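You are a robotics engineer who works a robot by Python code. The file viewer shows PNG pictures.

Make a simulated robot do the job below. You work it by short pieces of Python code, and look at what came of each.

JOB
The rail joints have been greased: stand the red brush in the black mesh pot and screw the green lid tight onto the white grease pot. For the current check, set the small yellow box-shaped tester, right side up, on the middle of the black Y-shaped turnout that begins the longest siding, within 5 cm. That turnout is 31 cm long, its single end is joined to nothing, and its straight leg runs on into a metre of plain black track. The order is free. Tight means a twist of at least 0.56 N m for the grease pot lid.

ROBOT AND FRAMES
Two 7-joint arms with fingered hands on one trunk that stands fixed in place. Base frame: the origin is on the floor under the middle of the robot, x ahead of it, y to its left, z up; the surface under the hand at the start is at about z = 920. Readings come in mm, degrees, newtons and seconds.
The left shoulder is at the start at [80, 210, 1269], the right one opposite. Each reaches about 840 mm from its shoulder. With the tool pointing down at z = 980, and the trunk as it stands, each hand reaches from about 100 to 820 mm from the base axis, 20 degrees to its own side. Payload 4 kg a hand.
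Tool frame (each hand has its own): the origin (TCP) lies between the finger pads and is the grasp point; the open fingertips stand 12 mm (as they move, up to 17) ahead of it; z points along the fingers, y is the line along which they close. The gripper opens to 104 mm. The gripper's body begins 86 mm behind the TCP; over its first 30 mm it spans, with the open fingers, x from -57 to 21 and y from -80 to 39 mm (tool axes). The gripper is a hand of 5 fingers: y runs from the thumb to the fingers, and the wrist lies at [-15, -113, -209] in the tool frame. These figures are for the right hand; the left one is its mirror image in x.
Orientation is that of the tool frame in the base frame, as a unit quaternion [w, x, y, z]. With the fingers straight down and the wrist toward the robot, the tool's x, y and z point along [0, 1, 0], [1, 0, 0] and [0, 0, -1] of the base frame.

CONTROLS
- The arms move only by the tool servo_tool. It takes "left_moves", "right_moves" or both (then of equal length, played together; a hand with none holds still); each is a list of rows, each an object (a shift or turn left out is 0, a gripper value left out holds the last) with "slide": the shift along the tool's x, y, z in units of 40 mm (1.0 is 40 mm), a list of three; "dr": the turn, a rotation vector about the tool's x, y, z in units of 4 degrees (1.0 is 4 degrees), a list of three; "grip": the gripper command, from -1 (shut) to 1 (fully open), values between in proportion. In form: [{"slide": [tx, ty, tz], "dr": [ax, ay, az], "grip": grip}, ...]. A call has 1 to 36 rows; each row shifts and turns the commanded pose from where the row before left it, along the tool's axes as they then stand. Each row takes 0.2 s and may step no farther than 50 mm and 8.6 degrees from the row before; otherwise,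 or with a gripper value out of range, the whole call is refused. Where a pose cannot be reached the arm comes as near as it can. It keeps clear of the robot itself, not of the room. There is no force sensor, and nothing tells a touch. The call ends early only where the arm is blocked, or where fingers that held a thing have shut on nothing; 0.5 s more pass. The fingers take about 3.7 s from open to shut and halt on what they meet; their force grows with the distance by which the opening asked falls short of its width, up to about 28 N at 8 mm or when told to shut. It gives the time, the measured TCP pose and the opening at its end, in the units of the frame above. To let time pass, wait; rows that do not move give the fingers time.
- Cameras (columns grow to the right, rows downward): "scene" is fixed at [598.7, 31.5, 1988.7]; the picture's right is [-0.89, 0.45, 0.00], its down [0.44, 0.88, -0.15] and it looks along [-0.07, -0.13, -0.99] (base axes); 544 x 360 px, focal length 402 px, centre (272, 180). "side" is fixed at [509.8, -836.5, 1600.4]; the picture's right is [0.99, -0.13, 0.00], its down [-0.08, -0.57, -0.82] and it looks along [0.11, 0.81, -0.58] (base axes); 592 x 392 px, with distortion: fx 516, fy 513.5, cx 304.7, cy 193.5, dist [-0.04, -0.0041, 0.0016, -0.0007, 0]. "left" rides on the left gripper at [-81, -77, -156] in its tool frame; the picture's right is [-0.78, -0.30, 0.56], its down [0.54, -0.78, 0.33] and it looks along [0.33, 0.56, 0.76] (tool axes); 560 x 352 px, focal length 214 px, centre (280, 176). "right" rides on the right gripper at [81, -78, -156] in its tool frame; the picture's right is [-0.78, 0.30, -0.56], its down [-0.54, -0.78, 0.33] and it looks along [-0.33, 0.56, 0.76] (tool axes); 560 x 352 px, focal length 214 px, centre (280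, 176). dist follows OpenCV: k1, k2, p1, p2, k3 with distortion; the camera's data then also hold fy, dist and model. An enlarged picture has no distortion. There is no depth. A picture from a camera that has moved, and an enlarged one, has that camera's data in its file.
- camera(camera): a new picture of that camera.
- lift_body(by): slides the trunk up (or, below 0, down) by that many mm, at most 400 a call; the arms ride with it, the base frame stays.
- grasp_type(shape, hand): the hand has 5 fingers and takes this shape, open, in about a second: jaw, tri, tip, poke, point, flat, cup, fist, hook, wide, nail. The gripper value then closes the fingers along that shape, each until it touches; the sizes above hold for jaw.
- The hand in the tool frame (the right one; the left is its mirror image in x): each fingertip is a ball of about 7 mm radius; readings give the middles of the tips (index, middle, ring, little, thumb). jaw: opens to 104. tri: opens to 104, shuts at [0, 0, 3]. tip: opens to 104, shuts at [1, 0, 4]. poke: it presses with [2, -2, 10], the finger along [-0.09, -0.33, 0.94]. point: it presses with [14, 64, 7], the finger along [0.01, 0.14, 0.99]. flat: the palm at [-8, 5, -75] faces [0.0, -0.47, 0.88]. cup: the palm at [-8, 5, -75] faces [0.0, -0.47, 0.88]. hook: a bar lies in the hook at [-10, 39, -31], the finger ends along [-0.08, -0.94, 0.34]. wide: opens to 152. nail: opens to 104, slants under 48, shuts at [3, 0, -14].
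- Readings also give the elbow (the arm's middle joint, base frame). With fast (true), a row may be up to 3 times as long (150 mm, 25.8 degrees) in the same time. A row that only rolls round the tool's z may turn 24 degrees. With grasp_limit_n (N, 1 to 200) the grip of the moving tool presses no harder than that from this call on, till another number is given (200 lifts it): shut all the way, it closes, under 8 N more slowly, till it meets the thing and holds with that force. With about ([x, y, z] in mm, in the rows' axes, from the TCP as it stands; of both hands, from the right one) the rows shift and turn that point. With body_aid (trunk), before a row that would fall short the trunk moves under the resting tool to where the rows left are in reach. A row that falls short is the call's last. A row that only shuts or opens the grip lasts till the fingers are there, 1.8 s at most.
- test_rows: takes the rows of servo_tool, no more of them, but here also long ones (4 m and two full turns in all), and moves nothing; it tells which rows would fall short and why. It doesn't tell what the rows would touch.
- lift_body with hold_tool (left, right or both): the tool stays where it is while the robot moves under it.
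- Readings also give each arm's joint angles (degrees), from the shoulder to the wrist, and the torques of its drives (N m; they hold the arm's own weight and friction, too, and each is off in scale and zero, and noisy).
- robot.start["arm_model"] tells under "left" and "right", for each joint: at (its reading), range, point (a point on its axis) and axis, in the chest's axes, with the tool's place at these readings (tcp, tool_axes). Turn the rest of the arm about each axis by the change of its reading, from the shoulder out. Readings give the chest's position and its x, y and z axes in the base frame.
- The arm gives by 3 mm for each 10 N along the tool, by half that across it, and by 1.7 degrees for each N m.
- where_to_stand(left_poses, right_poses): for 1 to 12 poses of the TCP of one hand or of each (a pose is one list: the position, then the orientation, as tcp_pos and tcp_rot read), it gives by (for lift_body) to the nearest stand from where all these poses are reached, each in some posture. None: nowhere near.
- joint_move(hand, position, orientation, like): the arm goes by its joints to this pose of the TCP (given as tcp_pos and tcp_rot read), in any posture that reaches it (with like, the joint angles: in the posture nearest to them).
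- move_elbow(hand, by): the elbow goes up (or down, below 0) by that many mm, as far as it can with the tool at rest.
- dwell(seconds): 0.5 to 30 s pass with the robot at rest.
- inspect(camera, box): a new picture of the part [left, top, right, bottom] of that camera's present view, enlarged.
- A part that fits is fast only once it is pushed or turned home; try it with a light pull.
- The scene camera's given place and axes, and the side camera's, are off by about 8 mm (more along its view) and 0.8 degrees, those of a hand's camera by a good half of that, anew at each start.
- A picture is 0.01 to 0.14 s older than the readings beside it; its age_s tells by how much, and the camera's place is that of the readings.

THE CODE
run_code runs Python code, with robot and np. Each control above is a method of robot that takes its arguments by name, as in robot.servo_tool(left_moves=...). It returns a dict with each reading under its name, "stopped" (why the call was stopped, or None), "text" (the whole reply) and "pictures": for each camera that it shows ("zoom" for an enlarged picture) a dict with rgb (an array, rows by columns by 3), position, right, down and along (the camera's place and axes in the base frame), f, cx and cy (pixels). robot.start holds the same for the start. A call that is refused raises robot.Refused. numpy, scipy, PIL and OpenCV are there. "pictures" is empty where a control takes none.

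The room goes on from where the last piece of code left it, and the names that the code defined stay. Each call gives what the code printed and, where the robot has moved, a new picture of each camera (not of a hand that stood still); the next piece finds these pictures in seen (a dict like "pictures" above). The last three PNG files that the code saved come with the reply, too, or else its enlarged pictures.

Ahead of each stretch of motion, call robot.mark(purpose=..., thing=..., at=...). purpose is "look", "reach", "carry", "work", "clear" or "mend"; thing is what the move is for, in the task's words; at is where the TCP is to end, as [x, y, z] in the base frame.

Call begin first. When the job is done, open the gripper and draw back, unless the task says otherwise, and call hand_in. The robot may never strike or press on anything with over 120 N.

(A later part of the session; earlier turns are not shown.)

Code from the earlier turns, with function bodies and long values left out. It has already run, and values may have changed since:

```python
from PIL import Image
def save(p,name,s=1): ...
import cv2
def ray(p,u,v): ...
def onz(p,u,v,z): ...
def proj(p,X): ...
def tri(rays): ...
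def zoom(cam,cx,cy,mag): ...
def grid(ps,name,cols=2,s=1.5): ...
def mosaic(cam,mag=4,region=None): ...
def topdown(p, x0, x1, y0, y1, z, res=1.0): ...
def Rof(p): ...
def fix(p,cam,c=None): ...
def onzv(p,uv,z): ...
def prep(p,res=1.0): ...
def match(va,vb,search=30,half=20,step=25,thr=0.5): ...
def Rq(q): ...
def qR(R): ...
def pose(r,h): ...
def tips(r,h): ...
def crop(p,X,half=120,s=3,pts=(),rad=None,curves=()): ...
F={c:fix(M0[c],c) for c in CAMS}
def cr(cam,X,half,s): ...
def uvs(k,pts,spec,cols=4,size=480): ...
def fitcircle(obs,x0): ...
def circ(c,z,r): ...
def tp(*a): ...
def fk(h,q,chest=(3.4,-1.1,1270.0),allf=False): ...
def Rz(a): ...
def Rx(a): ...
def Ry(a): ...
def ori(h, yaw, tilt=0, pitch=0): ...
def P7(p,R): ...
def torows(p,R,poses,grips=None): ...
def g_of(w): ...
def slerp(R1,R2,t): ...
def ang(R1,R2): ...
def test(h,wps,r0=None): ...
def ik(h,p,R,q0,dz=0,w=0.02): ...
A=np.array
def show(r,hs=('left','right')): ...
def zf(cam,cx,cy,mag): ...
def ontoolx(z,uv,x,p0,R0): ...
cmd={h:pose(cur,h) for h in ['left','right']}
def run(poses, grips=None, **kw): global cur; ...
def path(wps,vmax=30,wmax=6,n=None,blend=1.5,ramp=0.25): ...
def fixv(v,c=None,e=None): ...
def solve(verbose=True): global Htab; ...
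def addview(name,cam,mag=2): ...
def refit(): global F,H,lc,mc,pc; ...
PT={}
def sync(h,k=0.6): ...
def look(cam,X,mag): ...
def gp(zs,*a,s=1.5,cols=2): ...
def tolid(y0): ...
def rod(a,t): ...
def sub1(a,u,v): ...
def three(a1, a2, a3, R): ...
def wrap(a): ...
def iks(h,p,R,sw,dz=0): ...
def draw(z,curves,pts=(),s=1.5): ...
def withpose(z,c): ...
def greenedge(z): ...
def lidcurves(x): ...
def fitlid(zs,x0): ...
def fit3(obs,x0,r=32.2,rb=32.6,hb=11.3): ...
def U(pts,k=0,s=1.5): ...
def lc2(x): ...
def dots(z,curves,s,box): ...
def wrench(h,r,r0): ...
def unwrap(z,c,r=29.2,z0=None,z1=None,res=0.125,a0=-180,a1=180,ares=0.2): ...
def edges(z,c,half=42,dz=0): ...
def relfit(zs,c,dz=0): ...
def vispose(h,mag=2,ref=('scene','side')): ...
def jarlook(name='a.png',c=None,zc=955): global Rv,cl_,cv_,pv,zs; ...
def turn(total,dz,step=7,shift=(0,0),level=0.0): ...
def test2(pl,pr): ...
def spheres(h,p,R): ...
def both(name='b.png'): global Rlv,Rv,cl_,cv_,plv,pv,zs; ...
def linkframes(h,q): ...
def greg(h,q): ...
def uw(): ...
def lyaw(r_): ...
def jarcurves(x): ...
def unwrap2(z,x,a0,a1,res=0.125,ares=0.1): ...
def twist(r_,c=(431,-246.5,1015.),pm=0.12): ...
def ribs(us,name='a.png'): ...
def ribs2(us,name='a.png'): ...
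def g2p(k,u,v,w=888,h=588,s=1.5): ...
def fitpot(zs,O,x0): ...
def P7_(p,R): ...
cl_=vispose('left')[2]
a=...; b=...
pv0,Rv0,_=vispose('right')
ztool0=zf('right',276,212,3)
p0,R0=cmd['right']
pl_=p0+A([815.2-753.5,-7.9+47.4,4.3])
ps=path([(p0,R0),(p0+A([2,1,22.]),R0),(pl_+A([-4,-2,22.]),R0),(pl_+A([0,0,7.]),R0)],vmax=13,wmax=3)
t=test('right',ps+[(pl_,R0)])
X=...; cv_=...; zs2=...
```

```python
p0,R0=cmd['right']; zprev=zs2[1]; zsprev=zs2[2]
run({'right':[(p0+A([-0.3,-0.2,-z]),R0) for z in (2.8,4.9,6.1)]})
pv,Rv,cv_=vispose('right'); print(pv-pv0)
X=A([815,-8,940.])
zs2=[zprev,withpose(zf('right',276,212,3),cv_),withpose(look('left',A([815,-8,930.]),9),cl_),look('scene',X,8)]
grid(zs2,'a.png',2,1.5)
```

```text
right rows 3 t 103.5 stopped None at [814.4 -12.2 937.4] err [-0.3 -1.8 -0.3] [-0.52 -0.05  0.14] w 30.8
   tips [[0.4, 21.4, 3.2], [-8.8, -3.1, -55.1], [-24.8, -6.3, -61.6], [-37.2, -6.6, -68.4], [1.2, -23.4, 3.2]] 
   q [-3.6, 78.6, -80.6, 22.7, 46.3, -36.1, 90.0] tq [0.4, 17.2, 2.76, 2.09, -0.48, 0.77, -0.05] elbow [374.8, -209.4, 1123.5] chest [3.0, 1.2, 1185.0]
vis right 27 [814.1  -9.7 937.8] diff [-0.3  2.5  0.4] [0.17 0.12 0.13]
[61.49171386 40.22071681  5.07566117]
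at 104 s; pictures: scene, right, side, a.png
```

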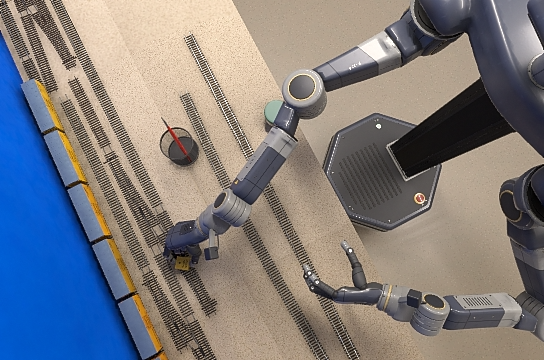

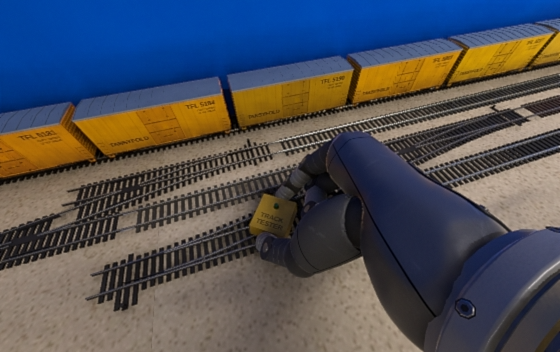

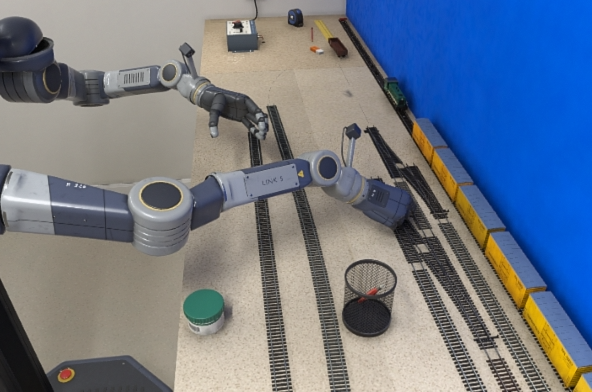

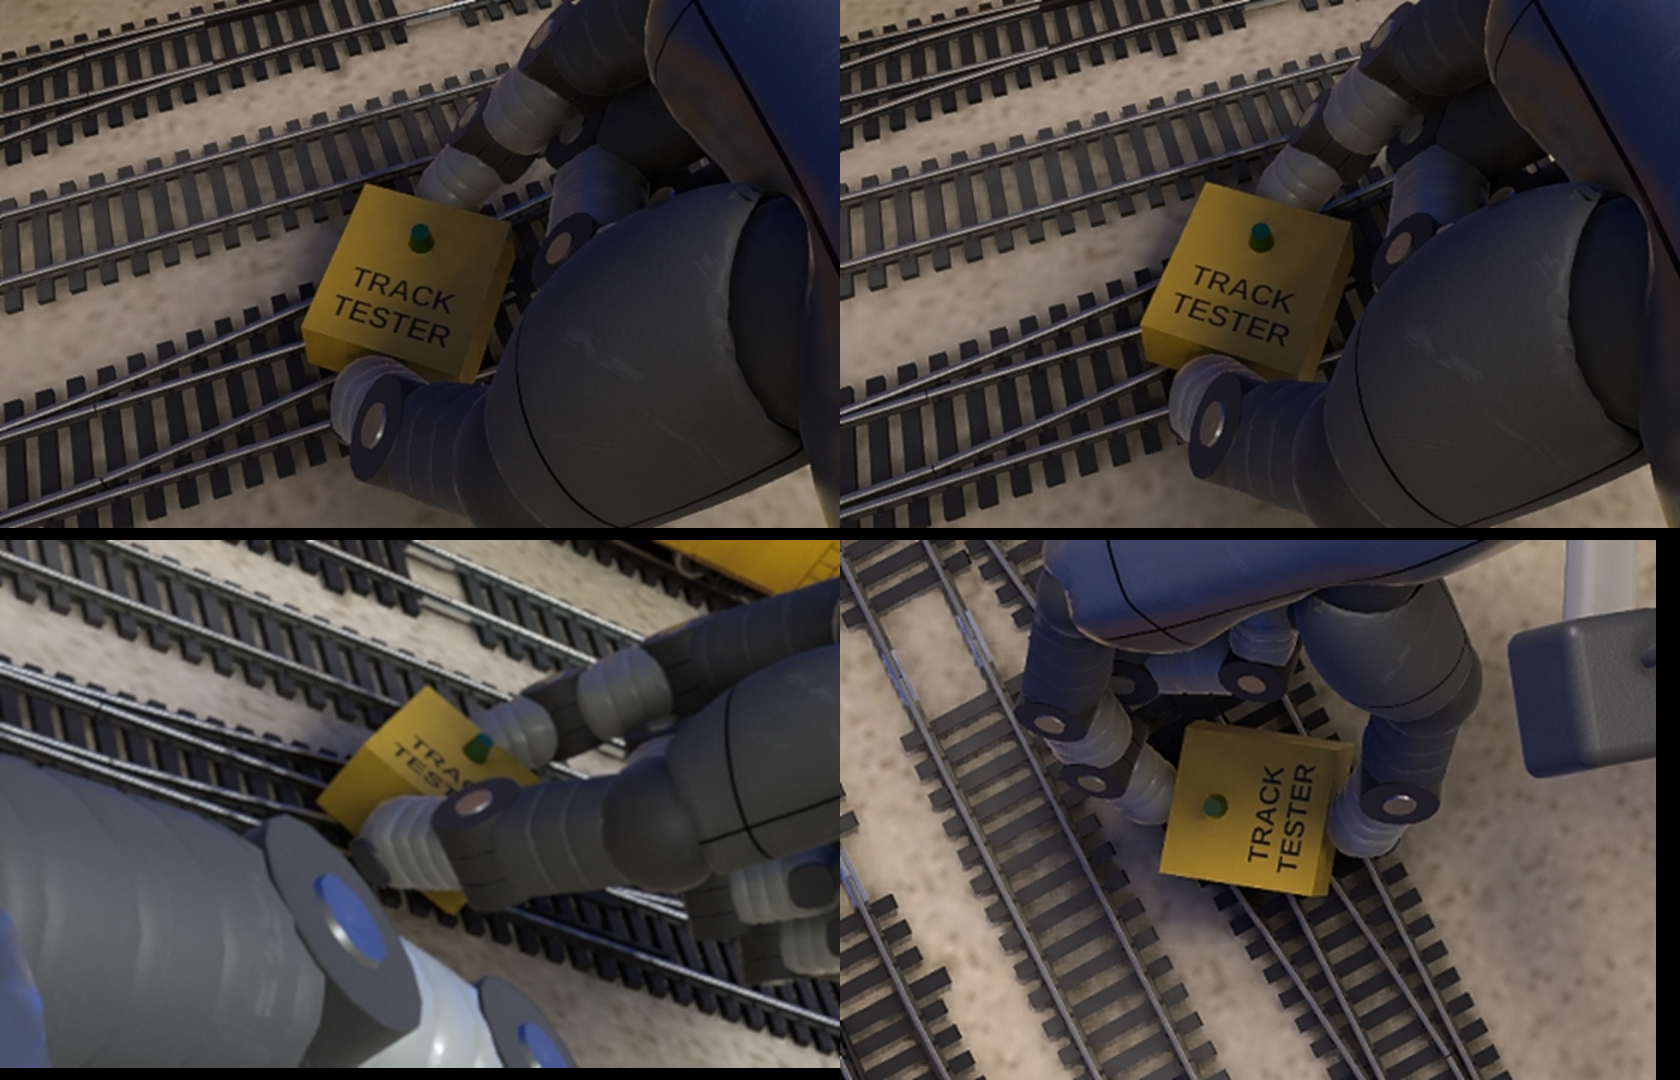

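```python
p0,R0=cmd['right']
end=A([640,-95,1100.]); Re=ori('right',-22,28,2)
ps=[(p0,R0)]+path([(p0,R0),(p0+A([-4,-4,40.]),R0),(end,Re)],vmax=32,wmax=4)
print([np.round(p,0) for p,_ in ps]); t=test('right',ps); print(t)
if t.startswith('every'):
    robot.mark(purpose='clear',thing='small yellow box-shaped tester',at=[float(v) for v in end])
    run({'right':ps},{'right':g_of(48)})
    pv,Rv,cv_=vispose('right')
    X=A([815,-8,935.])
    zs2=[look('side',X,7),withpose(look('right',X,6),cv_),withpose(look('left',X,9),cl_),look('scene',X,8)]
    grid(zs2,'a.png',2,1.5)
```

```text
[array([815., -10., 938.]), array([814., -11., 943.]), array([812., -13., 961.]), array([798., -20., 984.]), array([ 775.,  -31., 1003.]), array([ 751.,  -42., 1020.]), array([ 727.,  -54., 1037.]), array([ 703.,  -65., 1055.]), array([ 679.,  -77., 1072.]), array([ 658.,  -87., 1087.]), array([ 644.,  -93., 1097.]), array([ 640.,  -95., 1100.])]
every row is in reach
right rows 12 t 107.7 stopped None at [ 638.8  -96.3 1102.4] err [-1.2 -1.3  2.4] [-0.21 -0.03  0.23] w 47.2
   tips [[0.4, 31.3, 4.3], [-8.9, -3.5, -46.9], [-24.6, -6.8, -53.9], [-36.4, -7.8, -61.7], [0.3, -32.8, 3.2]] 
   q [34.2, 94.5, -76.0, 84.5, 61.4, -69.1, 84.0] tq [-0.35, 13.35, 5.96, -0.35, -0.71, 0.59, 0.07] elbow [316.9, -395.1, 1203.8] chest [2.6, 0.6, 1184.0]
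vis right 664 [ 638.9  -94.5 1100.4] diff [ 0.1  1.8 -2. ] [0.08 0.11 0.19]
at 108 s; pictures: scene, right, side, a.png
```

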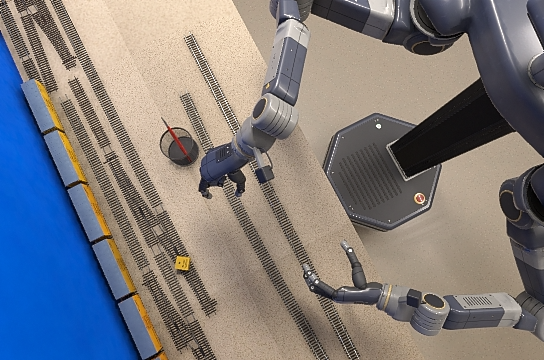

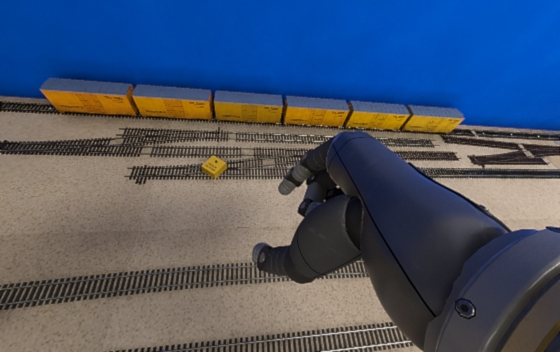

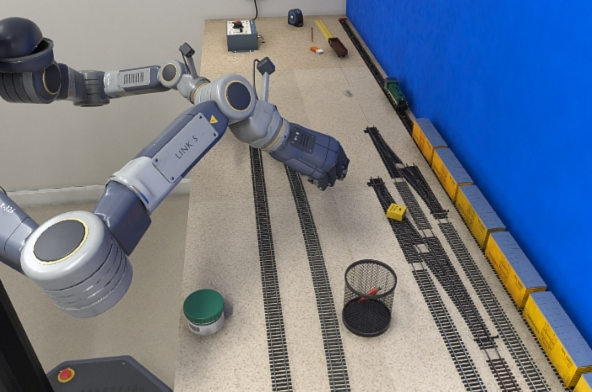

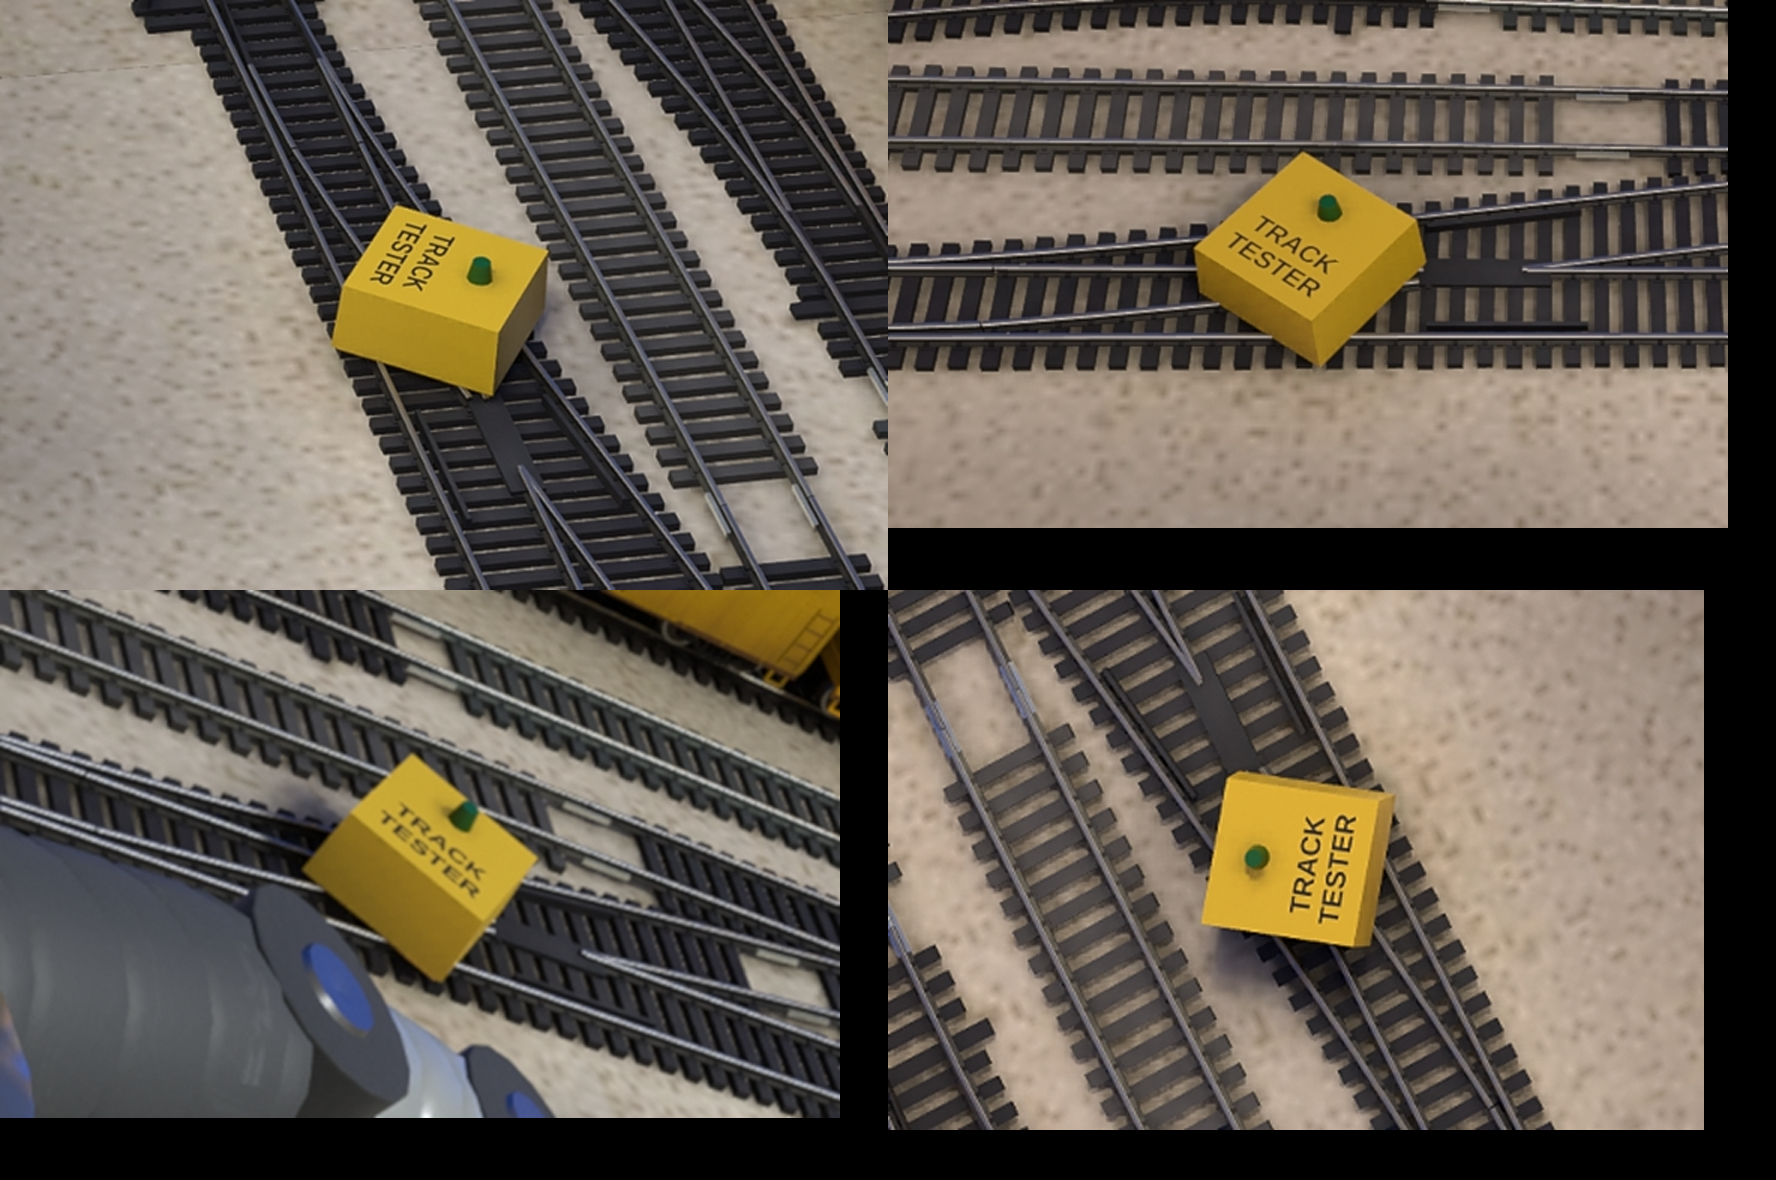

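```python
cs=A([gp(zs2,(0,a),(1,b),(3,c))[0] for a,b,c in [((549,251),(1303,152),(1202,924)),((497,332),(1418,218),(1225,781)),((342,285),(1315,321),(1378,804)),((397,206),(1195,249),(1356,947))]])
print(np.round(cs,1),cs.mean(0),PT['target'])
def rewarp(src,z):
    h,w=z['rgb'].shape[:2]; U,V=np.meshgrid(np.arange(w),np.arange(h))
    D=A(z['along'])+((U-z['cx'])/z['f'])[...,None]*A(z['right'])+((V-z['cy'])/z['f'])[...,None]*A(z['down'])
    uv=proj(src,A(z['position'])+800*D).astype(np.float32)
    return cv2.remap(np.asarray(src['rgb']).astype(np.uint8),uv[...,0],uv[...,1],cv2.INTER_CUBIC)
zp=look('side',A([426,-247.5,945.]),6); zb=look('side',A([700,-290,990.]),3.5); zb2=look('scene',A([700,-290,990.]),4)
grid([rewarp(F['side'],zp),zp,rewarp(F['side'],zb),zb,zb2,look('left',A([700,-290,990.]),4)],'a.png',2,1.2)
s=robot.camera(camera='scene')['pictures']['scene']; d=robot.camera(camera='side')['pictures']['side']
grid([robot.start['pictures']['scene'],s,robot.start['pictures']['side'],d],'b.png',2,1.5)
```

```text
[[837.1  -4.8 941.4]
 [819.7 -29.6 941.7]
 [793.2 -10.8 941.4]
 [810.6  14.1 941.2]] [815.141481    -7.78518269 941.40256539] [815.24786455  -7.89431306 925.41197475]
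at 108 s; pictures: a.png, b.png
```

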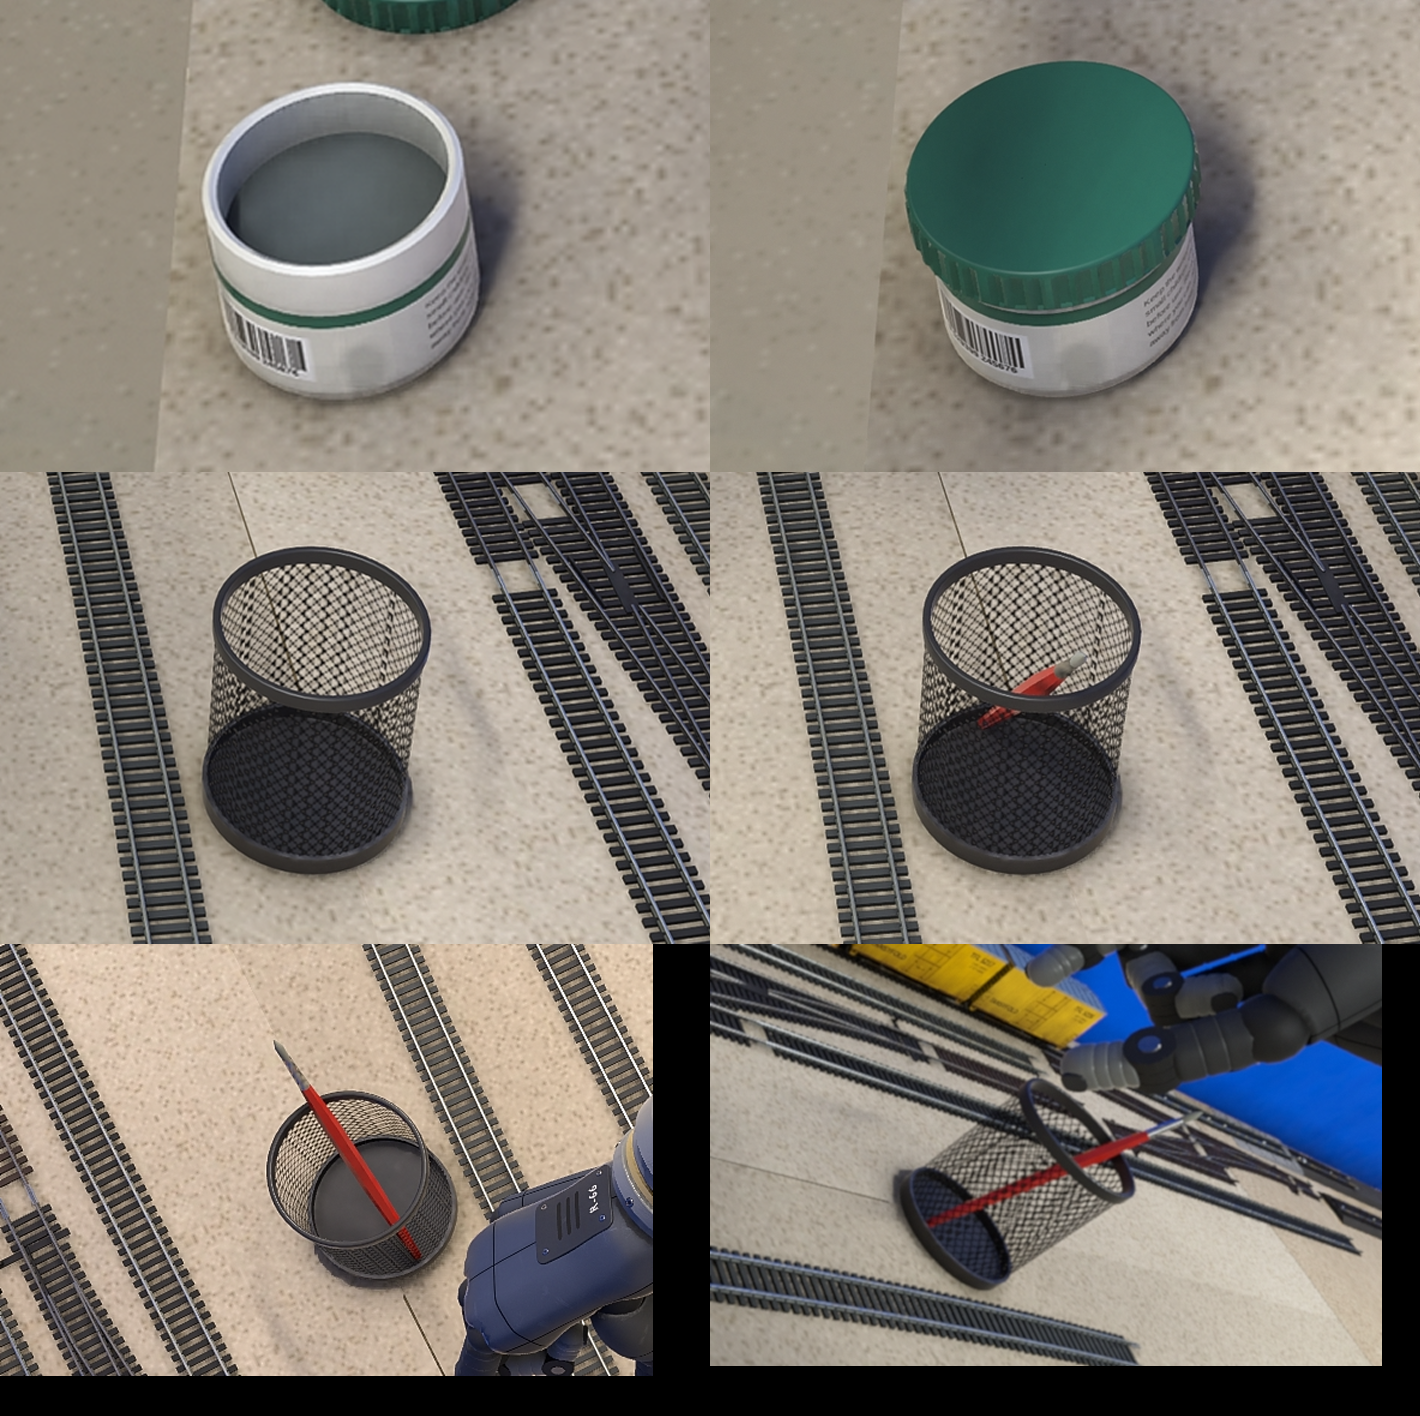

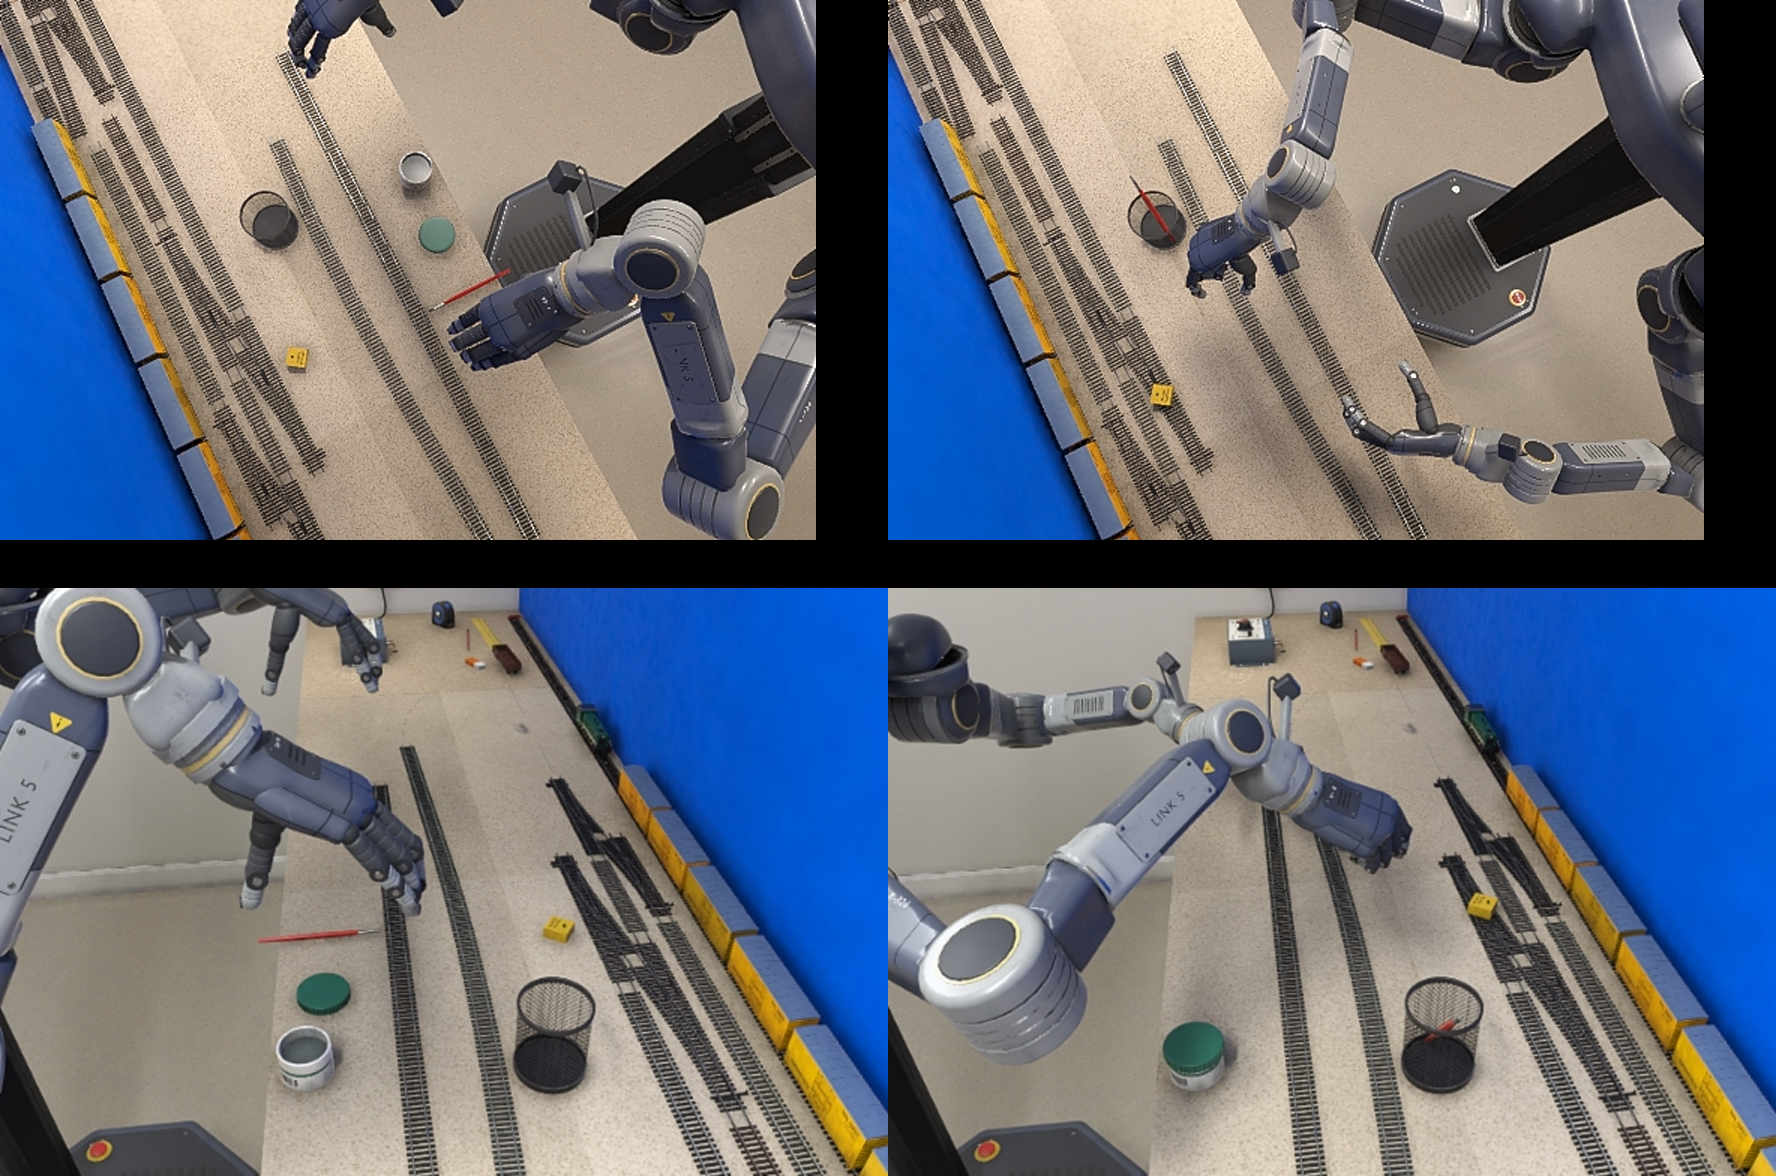

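Request:
hand_in()

```text
Handed in.
```

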